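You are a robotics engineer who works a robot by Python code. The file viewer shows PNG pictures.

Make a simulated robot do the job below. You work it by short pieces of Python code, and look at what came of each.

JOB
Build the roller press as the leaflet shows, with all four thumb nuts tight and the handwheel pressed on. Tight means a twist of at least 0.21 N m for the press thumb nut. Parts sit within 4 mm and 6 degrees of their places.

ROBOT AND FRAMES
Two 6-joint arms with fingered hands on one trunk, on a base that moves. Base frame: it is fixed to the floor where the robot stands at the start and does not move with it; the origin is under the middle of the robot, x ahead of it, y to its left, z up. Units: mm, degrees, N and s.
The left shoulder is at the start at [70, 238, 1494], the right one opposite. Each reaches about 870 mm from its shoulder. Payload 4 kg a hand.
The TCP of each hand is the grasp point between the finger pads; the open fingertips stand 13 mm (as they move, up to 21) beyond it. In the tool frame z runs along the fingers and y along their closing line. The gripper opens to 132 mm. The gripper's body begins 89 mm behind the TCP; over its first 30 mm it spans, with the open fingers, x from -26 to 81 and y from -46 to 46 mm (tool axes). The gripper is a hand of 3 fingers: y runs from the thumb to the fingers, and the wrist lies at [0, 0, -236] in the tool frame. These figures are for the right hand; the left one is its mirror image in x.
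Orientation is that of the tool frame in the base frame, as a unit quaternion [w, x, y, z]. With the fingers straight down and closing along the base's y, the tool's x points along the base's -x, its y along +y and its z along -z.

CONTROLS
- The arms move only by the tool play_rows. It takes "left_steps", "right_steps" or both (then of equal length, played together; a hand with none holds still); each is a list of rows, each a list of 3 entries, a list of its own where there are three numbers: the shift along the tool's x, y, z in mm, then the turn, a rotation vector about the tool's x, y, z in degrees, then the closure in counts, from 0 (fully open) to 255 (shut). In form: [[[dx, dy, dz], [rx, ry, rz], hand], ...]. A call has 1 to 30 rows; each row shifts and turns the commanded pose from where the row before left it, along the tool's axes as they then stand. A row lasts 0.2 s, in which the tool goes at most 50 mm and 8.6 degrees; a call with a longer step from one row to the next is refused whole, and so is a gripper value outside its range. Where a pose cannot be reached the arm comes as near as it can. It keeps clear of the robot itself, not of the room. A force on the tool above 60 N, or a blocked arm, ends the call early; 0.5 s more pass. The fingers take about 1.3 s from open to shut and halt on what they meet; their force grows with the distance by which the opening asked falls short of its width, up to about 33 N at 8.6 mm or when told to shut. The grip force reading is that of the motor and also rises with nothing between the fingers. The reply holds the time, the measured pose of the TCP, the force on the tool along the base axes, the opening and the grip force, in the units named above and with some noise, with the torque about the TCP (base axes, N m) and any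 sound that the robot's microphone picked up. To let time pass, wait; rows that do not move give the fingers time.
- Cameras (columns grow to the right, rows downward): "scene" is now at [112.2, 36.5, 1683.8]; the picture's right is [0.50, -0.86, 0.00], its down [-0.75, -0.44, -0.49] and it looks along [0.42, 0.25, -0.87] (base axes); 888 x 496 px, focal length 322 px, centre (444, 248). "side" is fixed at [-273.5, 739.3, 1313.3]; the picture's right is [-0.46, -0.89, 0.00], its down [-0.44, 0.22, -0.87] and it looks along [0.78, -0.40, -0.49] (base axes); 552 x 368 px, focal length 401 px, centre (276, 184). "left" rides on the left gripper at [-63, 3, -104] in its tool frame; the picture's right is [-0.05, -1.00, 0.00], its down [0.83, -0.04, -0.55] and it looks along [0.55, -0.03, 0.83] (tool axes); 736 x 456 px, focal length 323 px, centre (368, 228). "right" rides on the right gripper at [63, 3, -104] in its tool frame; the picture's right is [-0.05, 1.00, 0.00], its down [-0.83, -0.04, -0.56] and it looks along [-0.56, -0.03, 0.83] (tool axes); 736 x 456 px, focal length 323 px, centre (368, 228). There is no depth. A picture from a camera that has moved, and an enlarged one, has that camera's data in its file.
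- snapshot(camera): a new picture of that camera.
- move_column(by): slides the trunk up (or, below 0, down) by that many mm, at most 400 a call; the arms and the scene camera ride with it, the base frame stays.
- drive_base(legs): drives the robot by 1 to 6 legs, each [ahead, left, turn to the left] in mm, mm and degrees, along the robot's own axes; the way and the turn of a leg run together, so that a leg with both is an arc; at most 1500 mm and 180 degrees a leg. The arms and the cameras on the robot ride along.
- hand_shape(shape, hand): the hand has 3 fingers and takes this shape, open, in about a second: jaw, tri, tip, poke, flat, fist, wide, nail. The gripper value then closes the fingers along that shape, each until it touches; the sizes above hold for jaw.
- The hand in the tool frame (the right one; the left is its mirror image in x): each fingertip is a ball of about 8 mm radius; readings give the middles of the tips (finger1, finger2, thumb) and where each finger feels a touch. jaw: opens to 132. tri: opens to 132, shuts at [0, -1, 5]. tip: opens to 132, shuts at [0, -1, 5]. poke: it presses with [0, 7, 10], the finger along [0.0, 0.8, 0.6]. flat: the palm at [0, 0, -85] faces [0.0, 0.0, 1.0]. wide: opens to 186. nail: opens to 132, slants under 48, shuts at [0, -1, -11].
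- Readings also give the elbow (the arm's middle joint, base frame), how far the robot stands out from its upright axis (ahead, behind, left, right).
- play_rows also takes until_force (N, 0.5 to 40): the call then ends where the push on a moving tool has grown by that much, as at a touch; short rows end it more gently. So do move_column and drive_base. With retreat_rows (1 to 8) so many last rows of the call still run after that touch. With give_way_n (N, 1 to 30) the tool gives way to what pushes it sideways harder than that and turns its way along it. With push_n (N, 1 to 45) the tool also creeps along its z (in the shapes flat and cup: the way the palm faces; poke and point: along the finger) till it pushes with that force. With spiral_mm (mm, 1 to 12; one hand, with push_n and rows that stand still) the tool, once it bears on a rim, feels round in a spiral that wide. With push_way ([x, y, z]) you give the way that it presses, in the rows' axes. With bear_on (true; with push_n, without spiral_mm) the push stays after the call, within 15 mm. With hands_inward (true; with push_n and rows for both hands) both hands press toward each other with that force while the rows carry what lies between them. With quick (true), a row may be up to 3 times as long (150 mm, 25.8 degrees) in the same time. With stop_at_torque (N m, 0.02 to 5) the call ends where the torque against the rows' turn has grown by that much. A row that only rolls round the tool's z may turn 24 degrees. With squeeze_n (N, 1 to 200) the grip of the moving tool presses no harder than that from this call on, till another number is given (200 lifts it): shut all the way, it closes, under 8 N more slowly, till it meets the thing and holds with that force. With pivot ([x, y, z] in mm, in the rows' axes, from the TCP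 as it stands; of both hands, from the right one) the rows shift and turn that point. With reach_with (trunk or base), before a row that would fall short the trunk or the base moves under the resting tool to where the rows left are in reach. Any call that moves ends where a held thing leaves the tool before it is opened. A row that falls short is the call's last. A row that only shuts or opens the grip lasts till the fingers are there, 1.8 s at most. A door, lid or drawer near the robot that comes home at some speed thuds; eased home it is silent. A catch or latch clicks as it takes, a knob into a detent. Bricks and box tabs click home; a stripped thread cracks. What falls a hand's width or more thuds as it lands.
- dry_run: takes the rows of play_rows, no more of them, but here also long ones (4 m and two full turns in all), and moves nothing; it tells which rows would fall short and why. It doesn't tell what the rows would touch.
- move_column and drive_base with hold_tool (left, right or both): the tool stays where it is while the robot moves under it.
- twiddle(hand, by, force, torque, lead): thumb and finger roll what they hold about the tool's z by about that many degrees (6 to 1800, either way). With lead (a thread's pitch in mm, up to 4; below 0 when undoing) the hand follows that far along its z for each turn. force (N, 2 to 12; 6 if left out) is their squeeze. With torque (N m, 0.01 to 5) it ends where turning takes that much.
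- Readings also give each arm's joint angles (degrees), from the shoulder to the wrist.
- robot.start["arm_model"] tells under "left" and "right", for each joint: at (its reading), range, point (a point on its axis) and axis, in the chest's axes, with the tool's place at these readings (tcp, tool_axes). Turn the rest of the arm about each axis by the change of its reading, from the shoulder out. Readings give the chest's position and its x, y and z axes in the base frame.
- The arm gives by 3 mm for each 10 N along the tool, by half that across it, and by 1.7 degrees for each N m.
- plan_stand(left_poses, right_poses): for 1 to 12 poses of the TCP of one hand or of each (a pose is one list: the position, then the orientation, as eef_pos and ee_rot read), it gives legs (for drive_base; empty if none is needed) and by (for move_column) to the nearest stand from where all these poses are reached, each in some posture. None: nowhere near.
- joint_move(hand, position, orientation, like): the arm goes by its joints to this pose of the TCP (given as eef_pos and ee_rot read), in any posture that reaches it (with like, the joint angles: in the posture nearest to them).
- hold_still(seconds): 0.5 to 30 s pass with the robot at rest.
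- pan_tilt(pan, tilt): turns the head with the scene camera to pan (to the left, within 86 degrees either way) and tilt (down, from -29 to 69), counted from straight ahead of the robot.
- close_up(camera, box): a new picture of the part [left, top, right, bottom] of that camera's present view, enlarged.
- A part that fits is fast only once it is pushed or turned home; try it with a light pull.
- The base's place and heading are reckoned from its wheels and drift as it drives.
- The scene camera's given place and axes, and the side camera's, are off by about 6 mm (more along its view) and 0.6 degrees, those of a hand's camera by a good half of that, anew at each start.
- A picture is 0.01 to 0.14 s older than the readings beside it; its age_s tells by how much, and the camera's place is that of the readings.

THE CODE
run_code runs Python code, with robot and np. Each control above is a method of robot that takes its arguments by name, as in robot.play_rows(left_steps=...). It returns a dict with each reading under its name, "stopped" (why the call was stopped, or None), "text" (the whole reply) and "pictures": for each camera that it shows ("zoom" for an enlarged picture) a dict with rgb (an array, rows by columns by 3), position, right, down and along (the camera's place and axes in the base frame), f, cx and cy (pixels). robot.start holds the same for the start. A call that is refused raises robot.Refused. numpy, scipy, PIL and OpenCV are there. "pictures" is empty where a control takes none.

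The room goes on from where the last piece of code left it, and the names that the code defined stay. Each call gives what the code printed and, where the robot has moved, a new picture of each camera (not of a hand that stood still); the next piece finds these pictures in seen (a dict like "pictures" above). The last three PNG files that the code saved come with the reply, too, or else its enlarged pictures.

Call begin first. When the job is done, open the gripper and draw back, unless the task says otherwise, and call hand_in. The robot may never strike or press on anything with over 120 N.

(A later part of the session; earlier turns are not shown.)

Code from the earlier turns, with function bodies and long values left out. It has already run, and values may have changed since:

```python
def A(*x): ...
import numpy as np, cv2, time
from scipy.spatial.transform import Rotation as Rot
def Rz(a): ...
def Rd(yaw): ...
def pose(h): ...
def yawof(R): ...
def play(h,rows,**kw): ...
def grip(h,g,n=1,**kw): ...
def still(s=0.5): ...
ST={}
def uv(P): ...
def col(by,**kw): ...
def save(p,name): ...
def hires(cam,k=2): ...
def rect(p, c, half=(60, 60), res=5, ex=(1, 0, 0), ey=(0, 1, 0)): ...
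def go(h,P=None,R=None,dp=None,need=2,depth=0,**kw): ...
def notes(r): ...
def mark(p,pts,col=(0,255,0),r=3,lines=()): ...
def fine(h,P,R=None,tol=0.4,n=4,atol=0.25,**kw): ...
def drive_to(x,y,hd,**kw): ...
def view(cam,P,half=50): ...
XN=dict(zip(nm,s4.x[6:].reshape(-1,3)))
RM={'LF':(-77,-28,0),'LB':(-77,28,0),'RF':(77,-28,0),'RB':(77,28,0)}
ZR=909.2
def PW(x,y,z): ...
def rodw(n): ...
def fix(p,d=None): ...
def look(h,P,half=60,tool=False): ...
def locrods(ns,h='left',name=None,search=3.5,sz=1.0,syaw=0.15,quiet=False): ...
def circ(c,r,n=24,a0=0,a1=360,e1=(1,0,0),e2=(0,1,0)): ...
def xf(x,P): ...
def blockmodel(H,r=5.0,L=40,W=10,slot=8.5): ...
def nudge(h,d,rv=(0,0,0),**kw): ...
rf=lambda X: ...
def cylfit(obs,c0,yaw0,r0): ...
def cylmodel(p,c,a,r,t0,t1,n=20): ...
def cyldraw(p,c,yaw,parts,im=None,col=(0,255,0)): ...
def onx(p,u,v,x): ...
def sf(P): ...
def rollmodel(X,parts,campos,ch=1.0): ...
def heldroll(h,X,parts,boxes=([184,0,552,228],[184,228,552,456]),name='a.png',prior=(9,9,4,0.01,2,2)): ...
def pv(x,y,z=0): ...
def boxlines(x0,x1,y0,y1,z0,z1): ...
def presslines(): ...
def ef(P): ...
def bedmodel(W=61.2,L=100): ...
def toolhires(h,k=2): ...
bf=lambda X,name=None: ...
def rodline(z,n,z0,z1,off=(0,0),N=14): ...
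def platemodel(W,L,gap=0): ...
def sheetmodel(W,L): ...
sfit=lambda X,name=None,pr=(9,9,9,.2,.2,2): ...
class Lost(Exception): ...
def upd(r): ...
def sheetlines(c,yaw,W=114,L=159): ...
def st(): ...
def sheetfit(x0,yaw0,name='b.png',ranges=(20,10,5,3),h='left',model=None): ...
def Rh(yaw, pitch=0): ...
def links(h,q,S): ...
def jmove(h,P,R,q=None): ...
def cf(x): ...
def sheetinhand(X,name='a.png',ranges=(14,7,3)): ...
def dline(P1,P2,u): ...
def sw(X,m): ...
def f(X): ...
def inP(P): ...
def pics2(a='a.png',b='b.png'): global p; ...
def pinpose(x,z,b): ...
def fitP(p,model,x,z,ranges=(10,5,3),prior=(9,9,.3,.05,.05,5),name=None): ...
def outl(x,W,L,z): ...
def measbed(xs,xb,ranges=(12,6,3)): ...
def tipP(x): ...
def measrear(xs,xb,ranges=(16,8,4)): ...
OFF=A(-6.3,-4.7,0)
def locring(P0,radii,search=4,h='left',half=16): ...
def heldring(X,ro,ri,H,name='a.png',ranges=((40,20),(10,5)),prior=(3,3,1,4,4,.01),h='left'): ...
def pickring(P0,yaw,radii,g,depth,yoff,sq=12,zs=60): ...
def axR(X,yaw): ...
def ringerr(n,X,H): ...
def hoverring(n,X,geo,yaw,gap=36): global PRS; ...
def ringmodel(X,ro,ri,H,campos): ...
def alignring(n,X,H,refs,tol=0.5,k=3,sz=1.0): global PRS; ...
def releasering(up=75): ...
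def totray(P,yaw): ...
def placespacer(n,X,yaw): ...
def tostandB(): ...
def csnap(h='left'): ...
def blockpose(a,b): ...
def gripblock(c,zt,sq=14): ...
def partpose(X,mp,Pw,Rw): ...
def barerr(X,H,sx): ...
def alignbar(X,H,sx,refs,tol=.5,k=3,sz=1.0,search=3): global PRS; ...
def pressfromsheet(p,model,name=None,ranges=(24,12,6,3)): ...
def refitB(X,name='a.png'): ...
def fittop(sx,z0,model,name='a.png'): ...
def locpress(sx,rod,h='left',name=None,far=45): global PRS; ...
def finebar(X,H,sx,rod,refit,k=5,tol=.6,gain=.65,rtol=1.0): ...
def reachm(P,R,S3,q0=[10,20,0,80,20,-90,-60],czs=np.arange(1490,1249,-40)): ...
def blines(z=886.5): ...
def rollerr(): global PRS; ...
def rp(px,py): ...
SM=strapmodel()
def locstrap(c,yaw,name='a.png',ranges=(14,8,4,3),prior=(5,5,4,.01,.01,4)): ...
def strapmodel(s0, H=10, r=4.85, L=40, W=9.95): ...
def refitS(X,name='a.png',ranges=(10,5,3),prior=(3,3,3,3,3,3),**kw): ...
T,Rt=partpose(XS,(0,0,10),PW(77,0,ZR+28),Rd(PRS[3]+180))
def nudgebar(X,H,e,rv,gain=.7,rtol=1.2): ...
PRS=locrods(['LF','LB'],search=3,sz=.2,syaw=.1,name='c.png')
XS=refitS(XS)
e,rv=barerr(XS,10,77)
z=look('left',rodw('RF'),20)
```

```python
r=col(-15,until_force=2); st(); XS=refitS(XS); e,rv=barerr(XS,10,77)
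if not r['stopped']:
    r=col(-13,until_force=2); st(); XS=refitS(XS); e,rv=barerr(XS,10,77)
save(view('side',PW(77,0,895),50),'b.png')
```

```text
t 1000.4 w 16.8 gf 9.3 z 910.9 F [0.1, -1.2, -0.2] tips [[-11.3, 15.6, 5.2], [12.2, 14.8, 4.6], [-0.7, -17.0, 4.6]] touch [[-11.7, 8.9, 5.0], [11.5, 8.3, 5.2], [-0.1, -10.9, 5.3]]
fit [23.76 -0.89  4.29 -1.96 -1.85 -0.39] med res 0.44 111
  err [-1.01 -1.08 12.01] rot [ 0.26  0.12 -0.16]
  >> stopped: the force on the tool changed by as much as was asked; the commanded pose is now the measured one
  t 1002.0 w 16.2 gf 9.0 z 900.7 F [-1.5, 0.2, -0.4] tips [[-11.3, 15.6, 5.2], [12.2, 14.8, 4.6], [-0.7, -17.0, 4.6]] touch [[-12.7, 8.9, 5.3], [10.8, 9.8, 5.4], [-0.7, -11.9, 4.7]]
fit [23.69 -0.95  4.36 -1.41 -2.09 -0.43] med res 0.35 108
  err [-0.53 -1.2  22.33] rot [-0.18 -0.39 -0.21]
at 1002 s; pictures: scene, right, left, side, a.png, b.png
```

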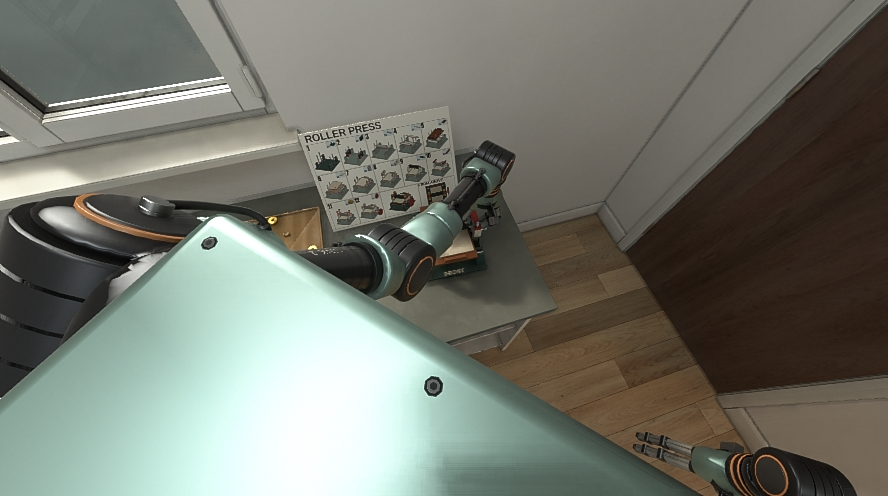

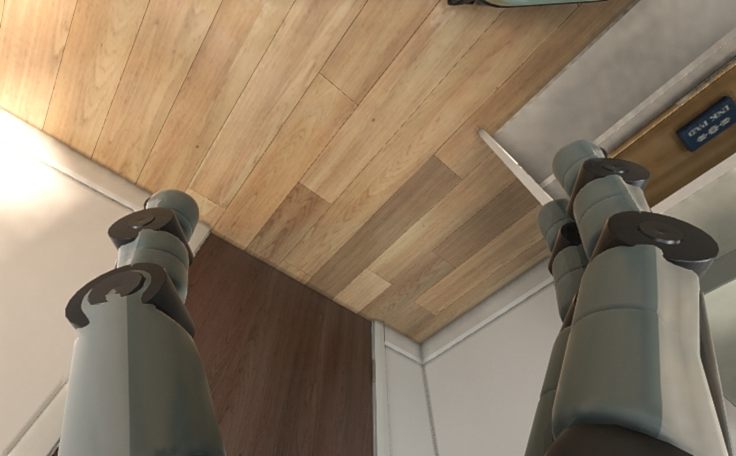

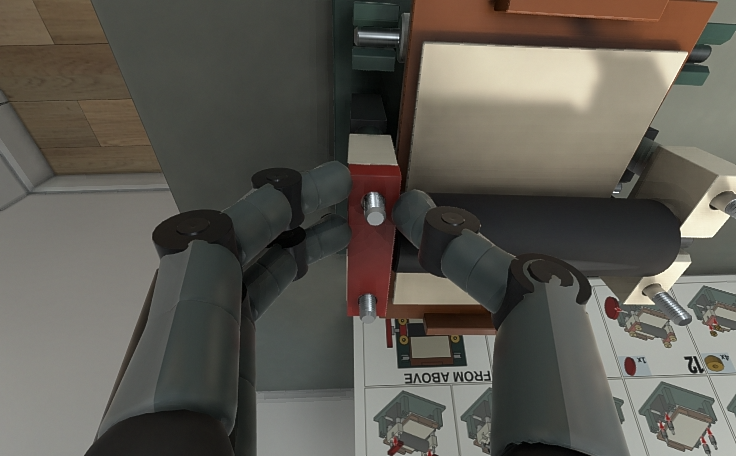

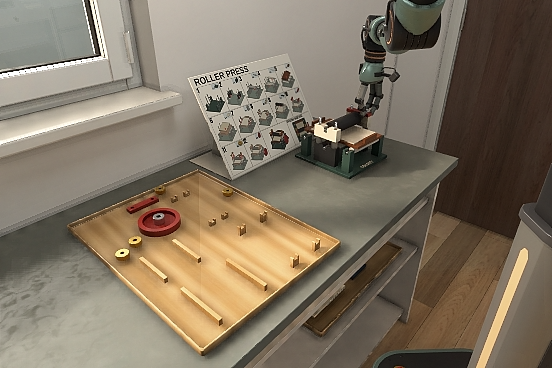

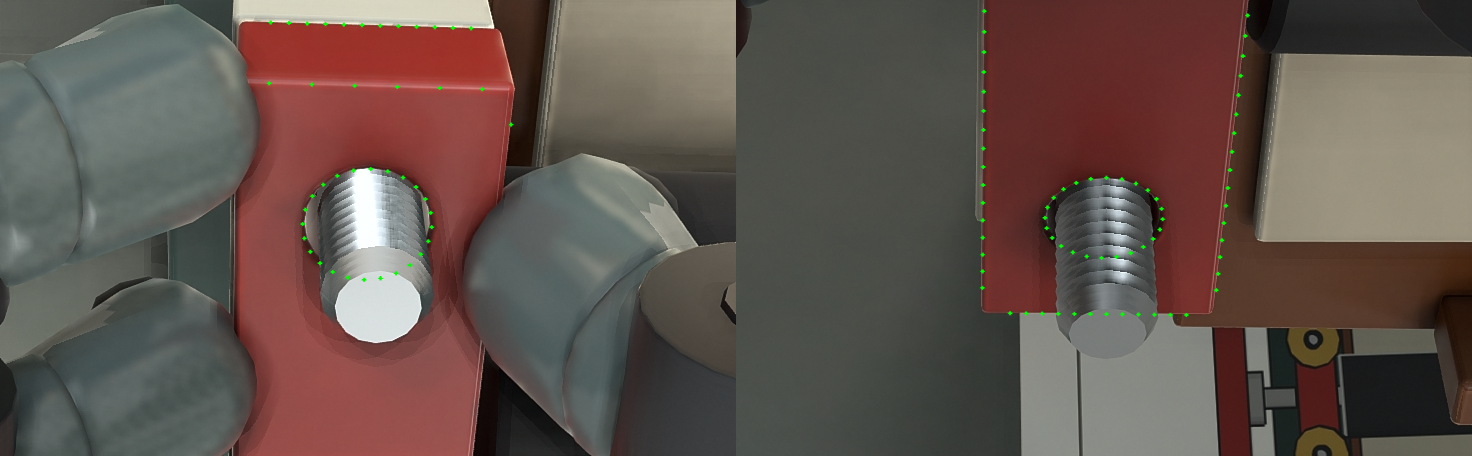

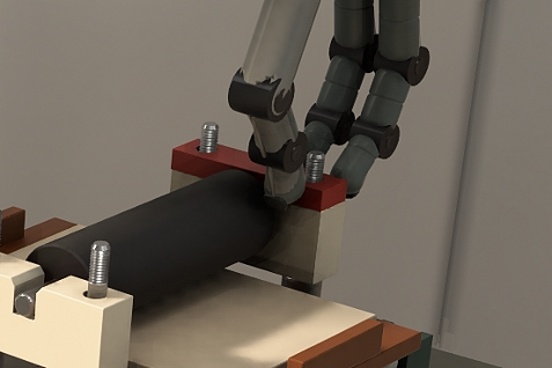

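```python
grip('left',200); st(); col(28,until_force=5); go('left',dp=[0,0,35],step=15)
X_=fittop(77,896.5,SM[2:]); 
c1,a1=blockpose(XN['st1a'],XN['st1b']); g1=c1+Rd(290)@A(-24,0,0)
def rm2(P,yaw,S3,czs=np.arange(1490,1189,-30)):
    j7=yaw-198-50; return reachm(P,Rd(yaw),S3,q0=[10,20,0,80,20,-90,np.clip(j7,-165,165)],czs=czs)
for S3 in ((33,38,-25),(1,134,-17),(-10,165,-22),(-20,190,-25),(-25,200,-4),(-40,240,-25)):
    print(S3,'u',uv(A(S3[0],S3[1],0))[0].round(),'strap',rm2(g1+A(0,0,3),290,S3),rm2(g1+A(0,0,60),290,S3),'L198',rm2(PW(-77,-24,950),198,S3),'L378',rm2(PW(-77,24,950),378,S3),'RB',rm2(PW(77,28,930),198,S3),'nuts',[rm2(XN['nut%d'%i],220,S3) for i in (1,2,3,4)])
```

```text
left t 1003.2 p [638.5 -41.1 900.7] yaw -162.5 z [ 0.02  0.04 -1.  ] F [-0.6, -0.4, 0.4] T [0.02, 0.0, 0.0] w 27.7 gf 0.2 stop None
  t 1003.2 w 27.7 gf 0.2 z 900.7 F [-0.6, -0.4, 0.4] tips [[-11.7, 22.0, 5.4], [12.4, 22.2, 5.0], [0.0, -23.1, 3.3]] touch None
left t 1006.7 p [638.3 -41.4 964.8] yaw -162.5 z [ 0.02  0.04 -1.  ] F [0.0, 1.0, 0.1] T [0.0, 0.01, 0.01] w 28.0 gf 0.1 stop None
top [ 76.92  -1.73 900.09] [ 0.15 -1.41  0.1 ]
(33, 38, -25) u 45.0 strap (11, 1190) (10, 1250) L198 (18, 1490) L378 (21, 1490) RB (12, 1460) nuts [(9, 1280), (14, 1310), (1, 1190), (36, 1400)]
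(1, 134, -17) u 50.0 strap (24, 1190) (25, 1250) L198 (0, 1490) L378 (8, 1490) RB (-99, 1490) nuts [(25, 1370), (27, 1370), (15, 1190), (36, 1370)]
(-10, 165, -22) u 51.0 strap (28, 1220) (28, 1280) L198 (3, 1490) L378 (11, 1490) RB (-99, 1490) nuts [(23, 1400), (24, 1370), (24, 1190), (37, 1370)]
(-20, 190, -25) u 50.0 strap (27, 1250) (27, 1310) L198 (5, 1490) L378 (12, 1460) RB (-99, 1490) nuts [(26, 1400), (28, 1400), (24, 1190), (37, 1400)]
(-25, 200, -4) u 49.0 strap (-99, 1490) (14, 1190) L198 (-99, 1490) L378 (-99, 1490) RB (-99, 1490) nuts [(37, 1340), (35, 1340), (-99, 1490), (17, 1340)]
(-40, 240, -25) u 50.0 strap (29, 1250) (28, 1310) L198 (7, 1460) L378 (12, 1370) RB (-99, 1490) nuts [(28, 1430), (31, 1400), (22, 1190), (34, 1370)]
at 1007 s; pictures: scene, right, left, side, a.png
```

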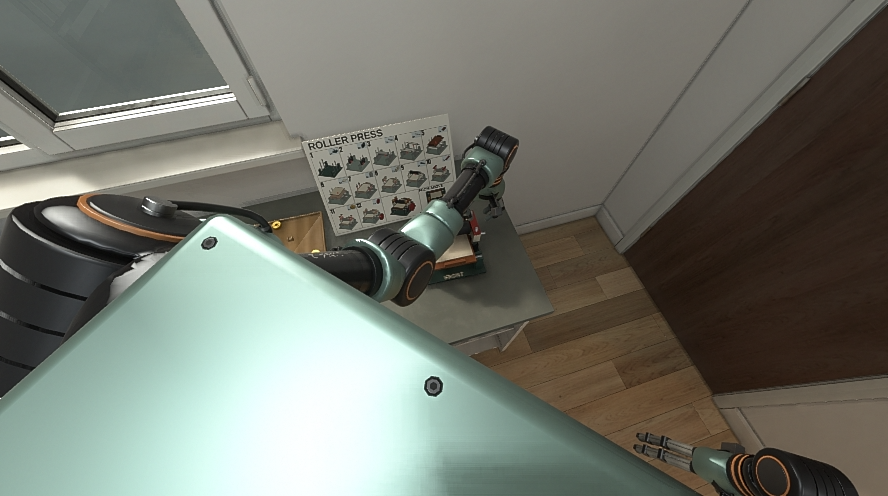

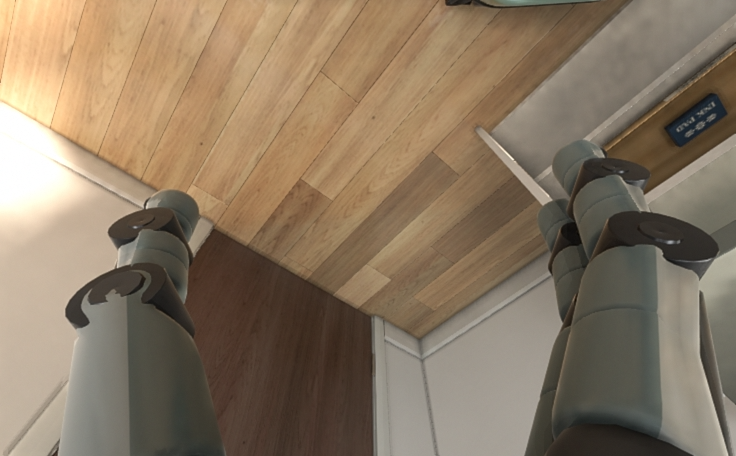

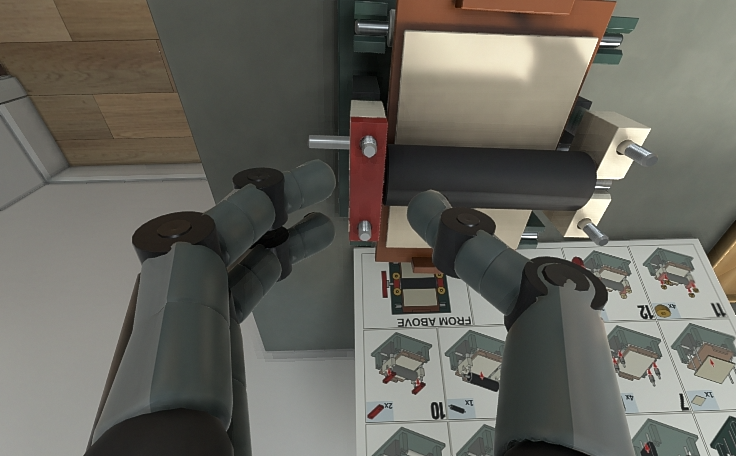

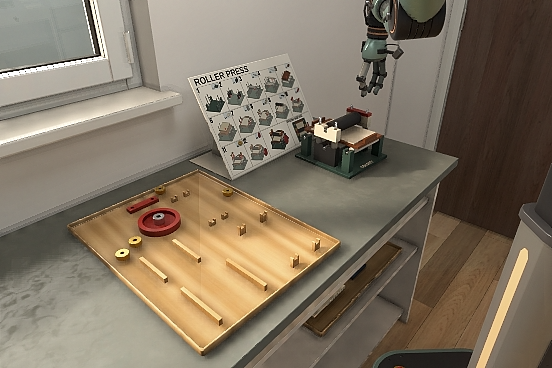

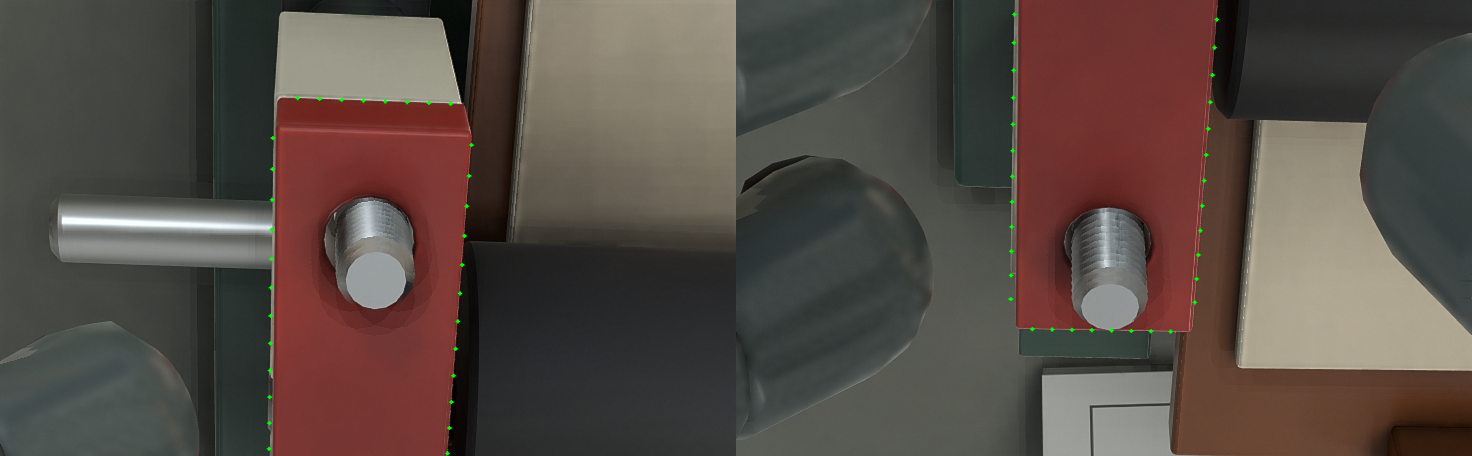

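```python
go('left',PW(-100,-30,965),Rd(215),g=205,quiet=True); go('left',PW(-190,0,955),Rd(240),quiet=True)
drive_to(2,120,-25)
g1=c1+OFF+Rd(290)@A(-24,0,0)
go('left',[590,450,880],Rd(275),quiet=True)
go('left',[g1[0],g1[1],830],Rd(290))
print(ST['left_joint angles'],ST['chest position']); st()
p=fix(hires('left',2)); save(p,'a.png')
save(rect(p,c1+OFF,(80,80),5,ex=Rz(110)@A(0,-1,0),ey=Rz(110)@A(1,0,0)),'b.png')
```

```text
base [-1.6, 120.6, -25.8] None
  trunk -> 1310 margin 12.9
left t 1018.1 p [637.3 629.8 829.4] yaw -70.3 z [ 0.   -0.01 -1.  ] F [-0.5, -0.5, 1.2] T [-0.02, -0.03, 0.0] w 26.3 gf 0.1 stop None
[17.2, 57.8, 0.0, 36.9, 56.4, -76.7, 1.4] [0.9, 120.4, 1309.6]
  t 1018.1 w 26.3 gf 0.1 z 829.4 F [-0.5, -0.5, 1.2] tips [[-12.6, 21.1, 5.1], [11.7, 21.1, 5.1], [0.2, -21.7, 3.3]] touch None
at 1018 s; pictures: scene, right, left, side, a.png, b.png
```

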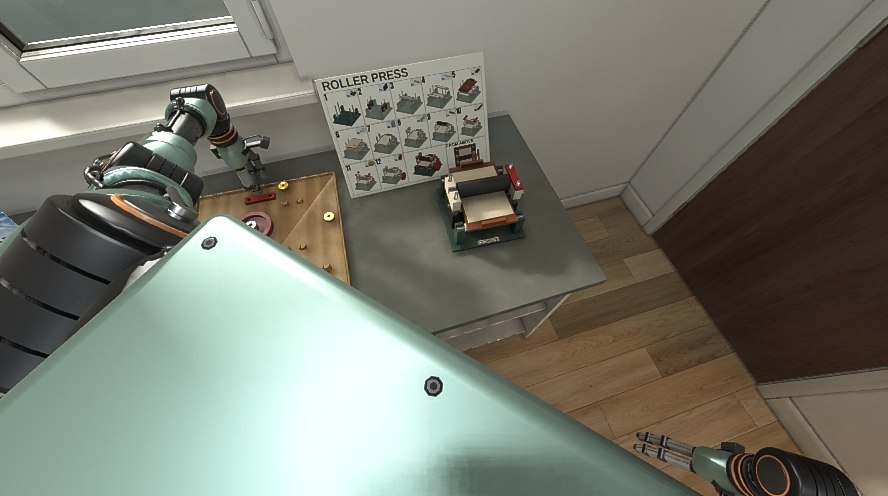

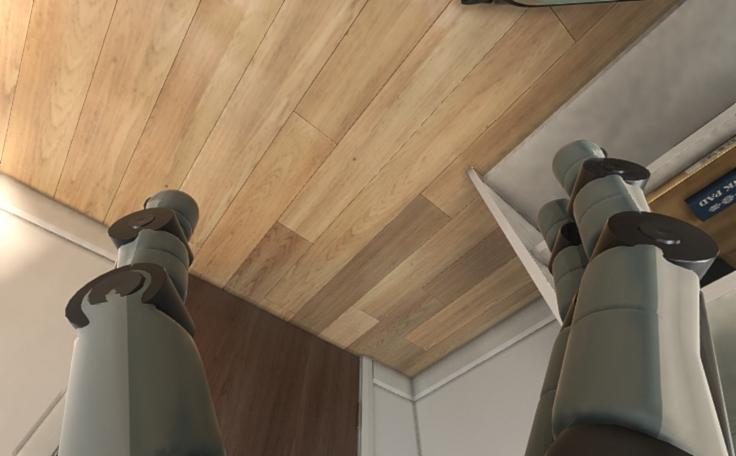

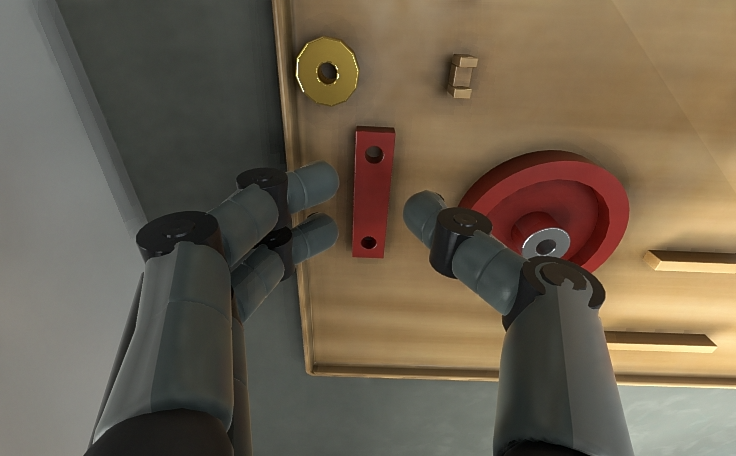

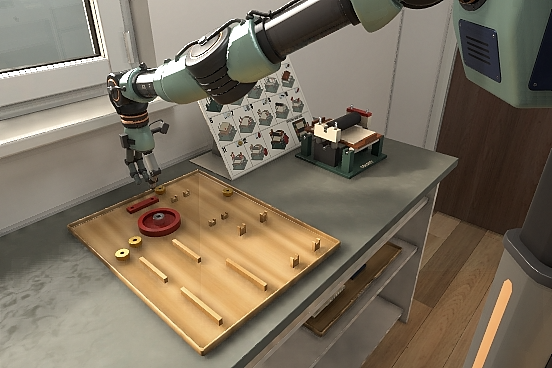

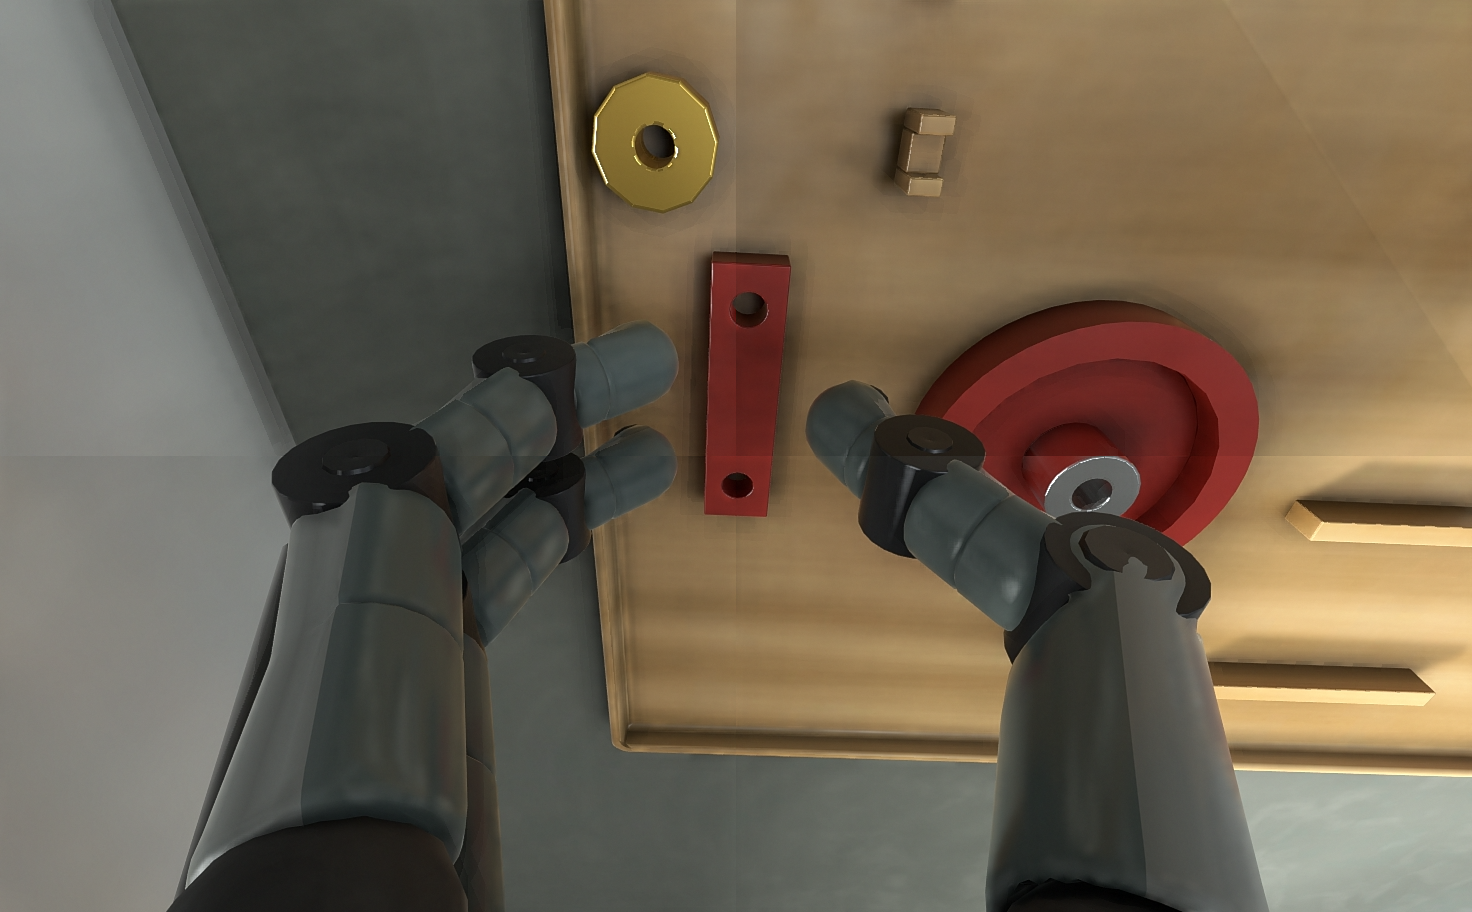

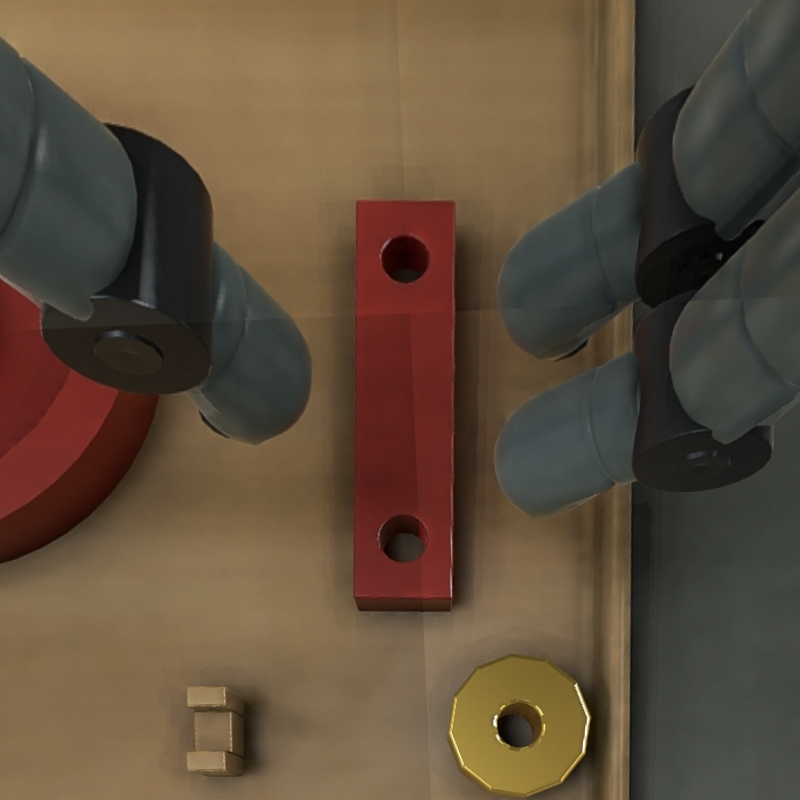

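```python
c=c1+OFF+Rz(110)@A(0,-1,0); c,yw=locstrap(c,289.6,prior=(5,5,1.5,.01,.01,4)); print(c,yw)
R=Rd(yw); T=c+R@A(-24,0.3,0)
go('left',[T[0],T[1],800],R,step=12); fine('left',[T[0],T[1],800],R,n=2,tol=.8)
c,yw2=locstrap(c,yw,ranges=(8,4,3),prior=(5,5,1.5,.01,.01,4)); t,Rr=pose('left'); print('strap in tool',Rr.T@(c-t),yw2-yawof(Rr)-360)
r=col(-23,until_force=2.5); st()
```

```text
fit [627.87 650.8  775.59  -0.    -0.     0.02] med res 0.50 111
[627.87 650.8  775.59] 289.6206452368735
left t 1019.4 p [635.7 626.2 799.6] yaw -70.2 z [-0.  0. -1.] F [0.1, -0.2, 1.0] T [0.02, 0.0, 0.01] w 26.3 gf 0.0 stop None
left fine 2 at [637.1 627.3 799.8] err [ 0.89 -0.99 -0.2 ] aerr 0.54 F [-0.1, -0.6, 0.3]
fit [627.77 650.66 776.47   0.    -0.    -0.04] med res 0.49 112
strap in tool [25.25 -1.04 23.2 ] 0.35881401898041076
  >> stopped: the force on the tool changed by as much as was asked; the commanded pose is now the measured one
  t 1022.6 w 26.3 gf 0.1 z 780.8 F [0.6, 0.7, 1.5] tips [[-12.9, 20.3, 5.1], [11.7, 21.1, 5.1], [0.2, -21.7, 3.3]] touch [None, None, [4.2, -23.6, 14.1]]
at 1023 s; pictures: scene, right, left, side, a.png
```

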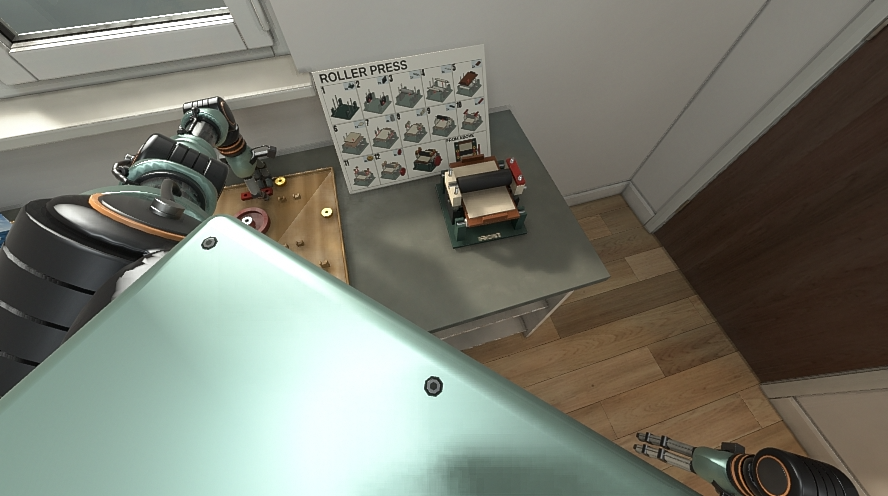

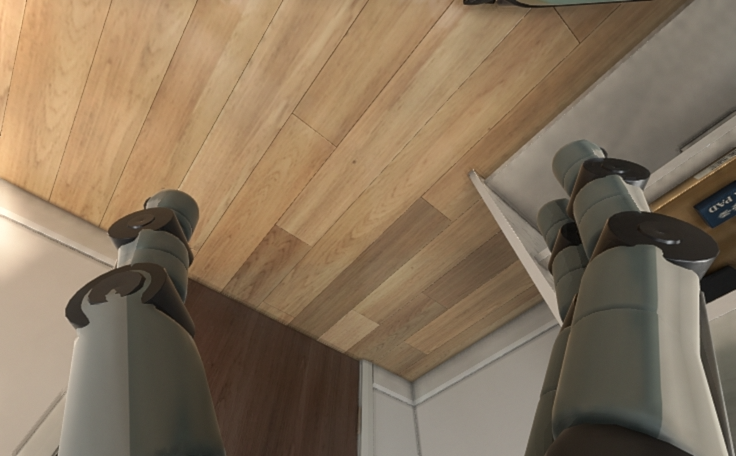

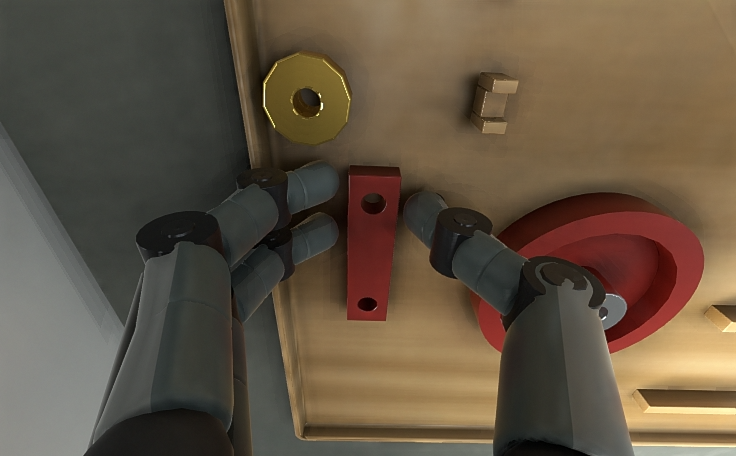

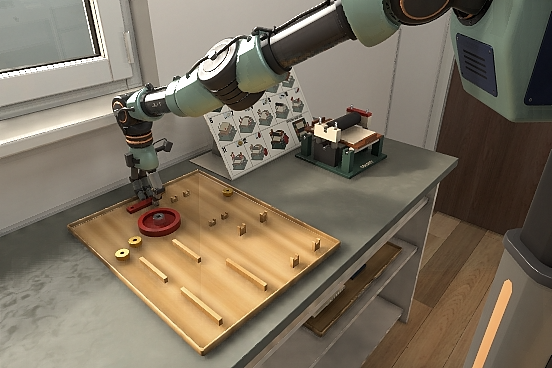

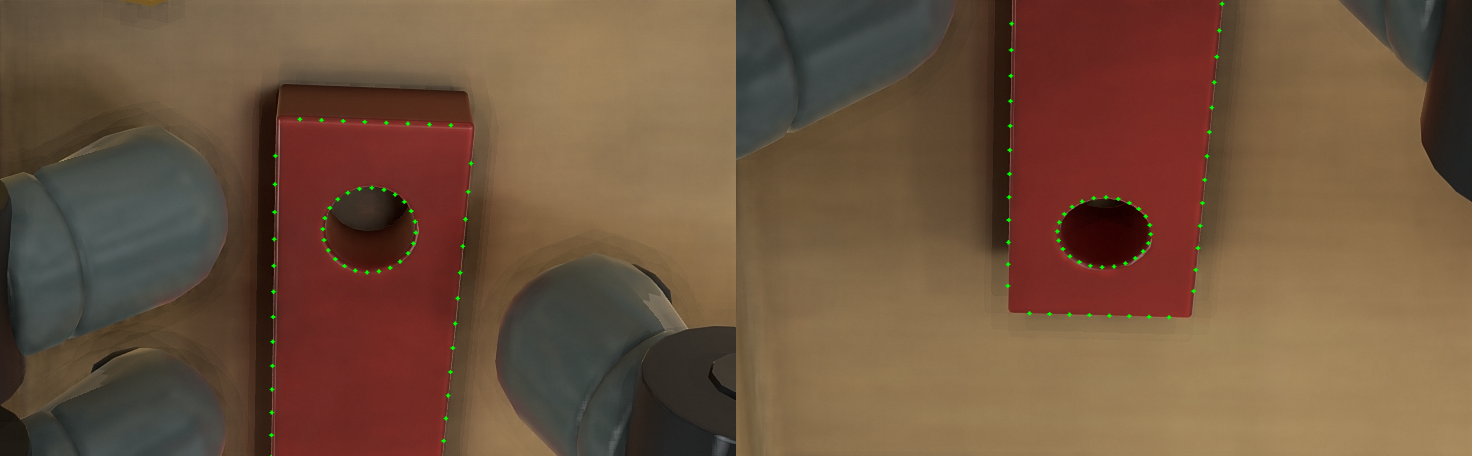

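```python
col(3); t,Rr=pose('left'); nudge('left',Rr@A(2.6,0,0)); r=col(-6,until_force=2.5); st()
col(-1.6); st()
c,yw2=locstrap(c,yw,ranges=(8,4,3),prior=(5,5,1,.01,.01,4)); t,Rr=pose('left'); print('strap in tool',Rr.T@(c-t))
r=play('left',[[[0,0,0],[0,0,0],255]]*2,squeeze_n=9); notes(r); still(.5); st()
t,Rr=pose('left'); XS=np.r_[Rr.T@(c-t),0,0,0]; XS=refitS(XS)
col(8); st(); XS=refitS(XS)
```

```text
>> stopped: the force on the tool changed by as much as was asked; the commanded pose is now the measured one
  t 1025.5 w 26.3 gf 0.1 z 781.1 F [-0.1, 0.1, 1.4] tips [[-12.7, 20.1, 4.8], [11.7, 21.1, 5.1], [0.2, -21.7, 3.3]] touch [None, None, [4.2, -24.4, 13.8]]
  t 1026.3 w 26.3 gf 0.0 z 781.0 F [0.4, -1.1, 3.6] tips [[-12.6, 21.2, 4.9], [11.7, 21.1, 5.1], [0.2, -21.7, 3.3]] touch [[-9.9, 18.8, 14.0], [13.3, 19.9, 13.6], [1.6, -24.1, 13.5]]
fit [627.15 649.92 776.51   0.     0.    -0.12] med res 0.53 115
strap in tool [23.33 -0.59  4.44]
  t 1027.7 w 17.8 gf 9.3 z 780.7 F [-1.4, 0.5, 3.6] tips [[-12.5, 15.6, 4.7], [12.0, 15.3, 5.0], [0.2, -16.9, 3.5]] touch [[-11.1, 11.8, 8.3], [11.7, 10.5, 6.1], [-0.1, -11.1, 3.7]]
fit [22.61  0.03  2.71  0.9  -0.12 -0.09] med res 0.49 111
  t 1028.6 w 17.3 gf 8.4 z 786.5 F [0.6, -0.4, 0.3] tips [[-12.5, 15.6, 4.7], [12.0, 15.3, 5.0], [-0.6, -15.9, 3.7]] touch [[-12.1, 9.7, 5.8], [11.6, 9.6, 4.9], [0.4, -10.4, 4.2]]
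fit [22.44  0.4   2.99  1.57 -1.04  0.04] med res 0.51 110
at 1029 s; pictures: scene, right, left, side, a.png
```

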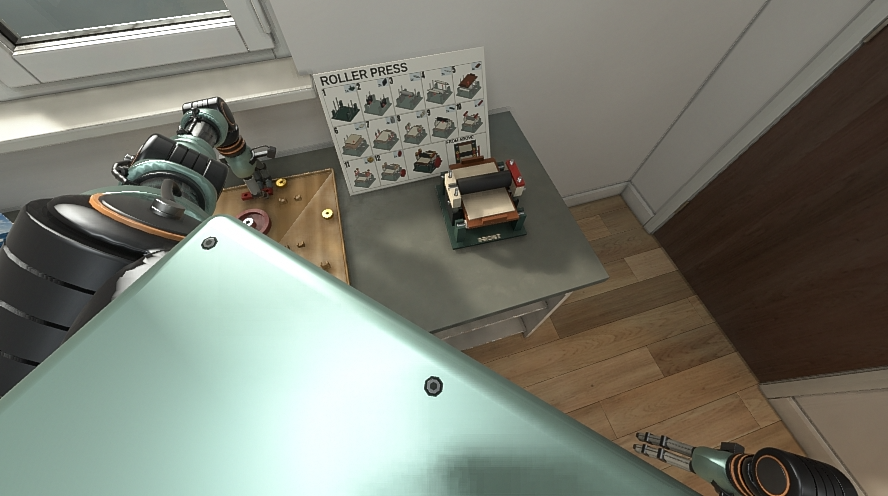

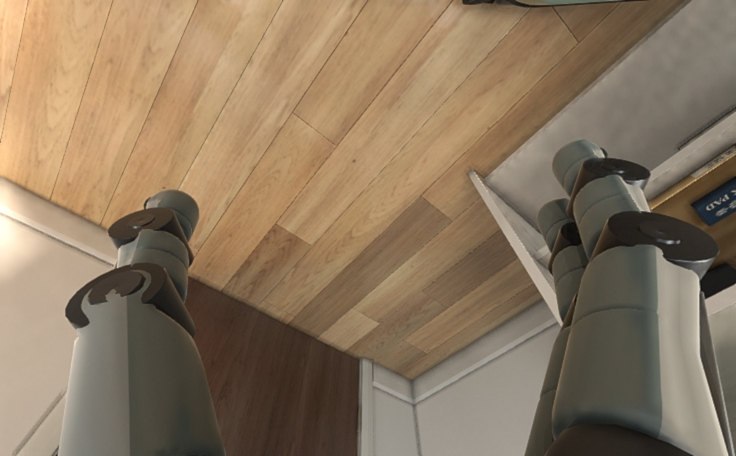

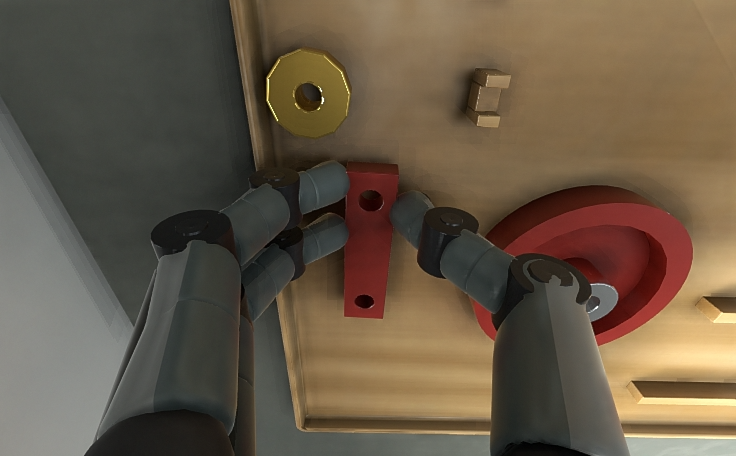

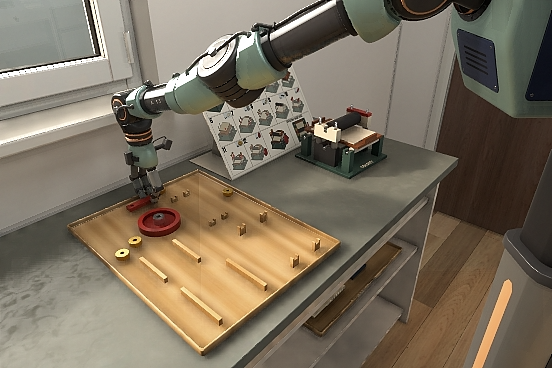

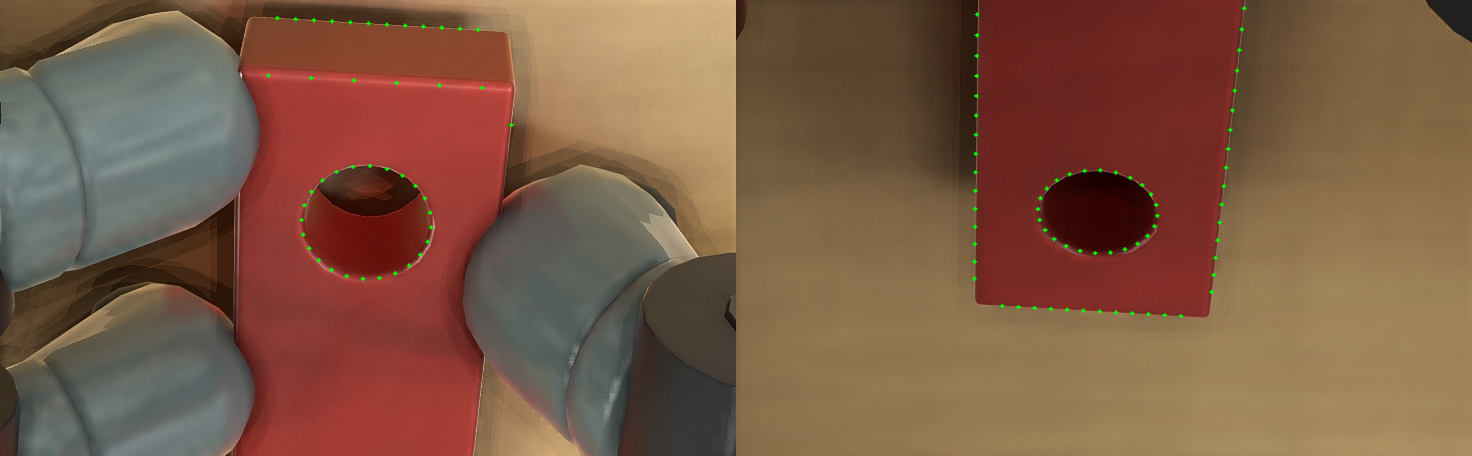

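```python
def barerr(X,H,sx,flip=False):
    t,R=pose('left'); e=PW(sx,0,ZR)-(t+R@xf(X,A(0,0,H)))
    rv=np.degrees(Rot.from_matrix(Rd(PRS[3]+(0 if flip else 180))@(R@Rot.from_rotvec(np.radians(X[3:6])).as_matrix()).T).as_rotvec())
    print('  err',e.round(2),'rot',rv.round(2)); return e,rv
col(50); go('left',[590,480,870],Rd(300),quiet=True)
go('left',PW(-200,10,950),Rd(350),quiet=True); XS=refitS(XS); st()
T,Rt=partpose(XS,(0,0,10),PW(-77,0,ZR+32),Rd(PRS[3]))
go('left',T+A(0,0,2),Rt,quiet=True); go('left',T,Rt,step=10); XS=refitS(XS); st(); print(ST['chest position'],ST['left_joint angles'])
save(mark(fix(hires('left',2)),[rodw(n) for n in RM],r=6),'b.png')
```

```text
trunk -> 1460 margin 15
fit [22.51  0.3   2.61  0.25 -1.42  0.15] med res 0.48 111
  t 1035.9 w 18.0 gf 8.7 z 952.1 F [-0.2, 0.5, -0.5] tips [[-12.5, 15.6, 4.7], [11.1, 15.9, 3.1], [0.1, -16.4, 4.2]] touch [[-12.0, 10.0, 5.6], [11.5, 10.1, 3.8], [-0.4, -9.8, 4.6]]
left t 1038.3 p [635.8 121.  953.2] yaw 18.1 z [-0.02 -0.01 -1.  ] F [-0.3, -0.8, -0.5] T [0.0, 0.01, 0.0] w 18.0 gf 9.0 stop None
fit [22.58  0.31  2.96  0.52 -1.36  0.11] med res 0.55 110
  t 1038.3 w 18.0 gf 9.0 z 953.2 F [-0.3, -0.8, -0.5] tips [[-12.5, 15.6, 4.7], [11.1, 15.9, 3.1], [0.1, -16.4, 4.2]] touch [[-12.0, 9.8, 4.6], [11.9, 9.6, 4.0], [0.6, -10.1, 4.8]]
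[1.1, 118.5, 1456.7] [30.3, 5.3, 0.0, 64.0, 5.6, -95.1, 131.7]
at 1038 s; pictures: scene, right, left, side, a.png, b.png
```

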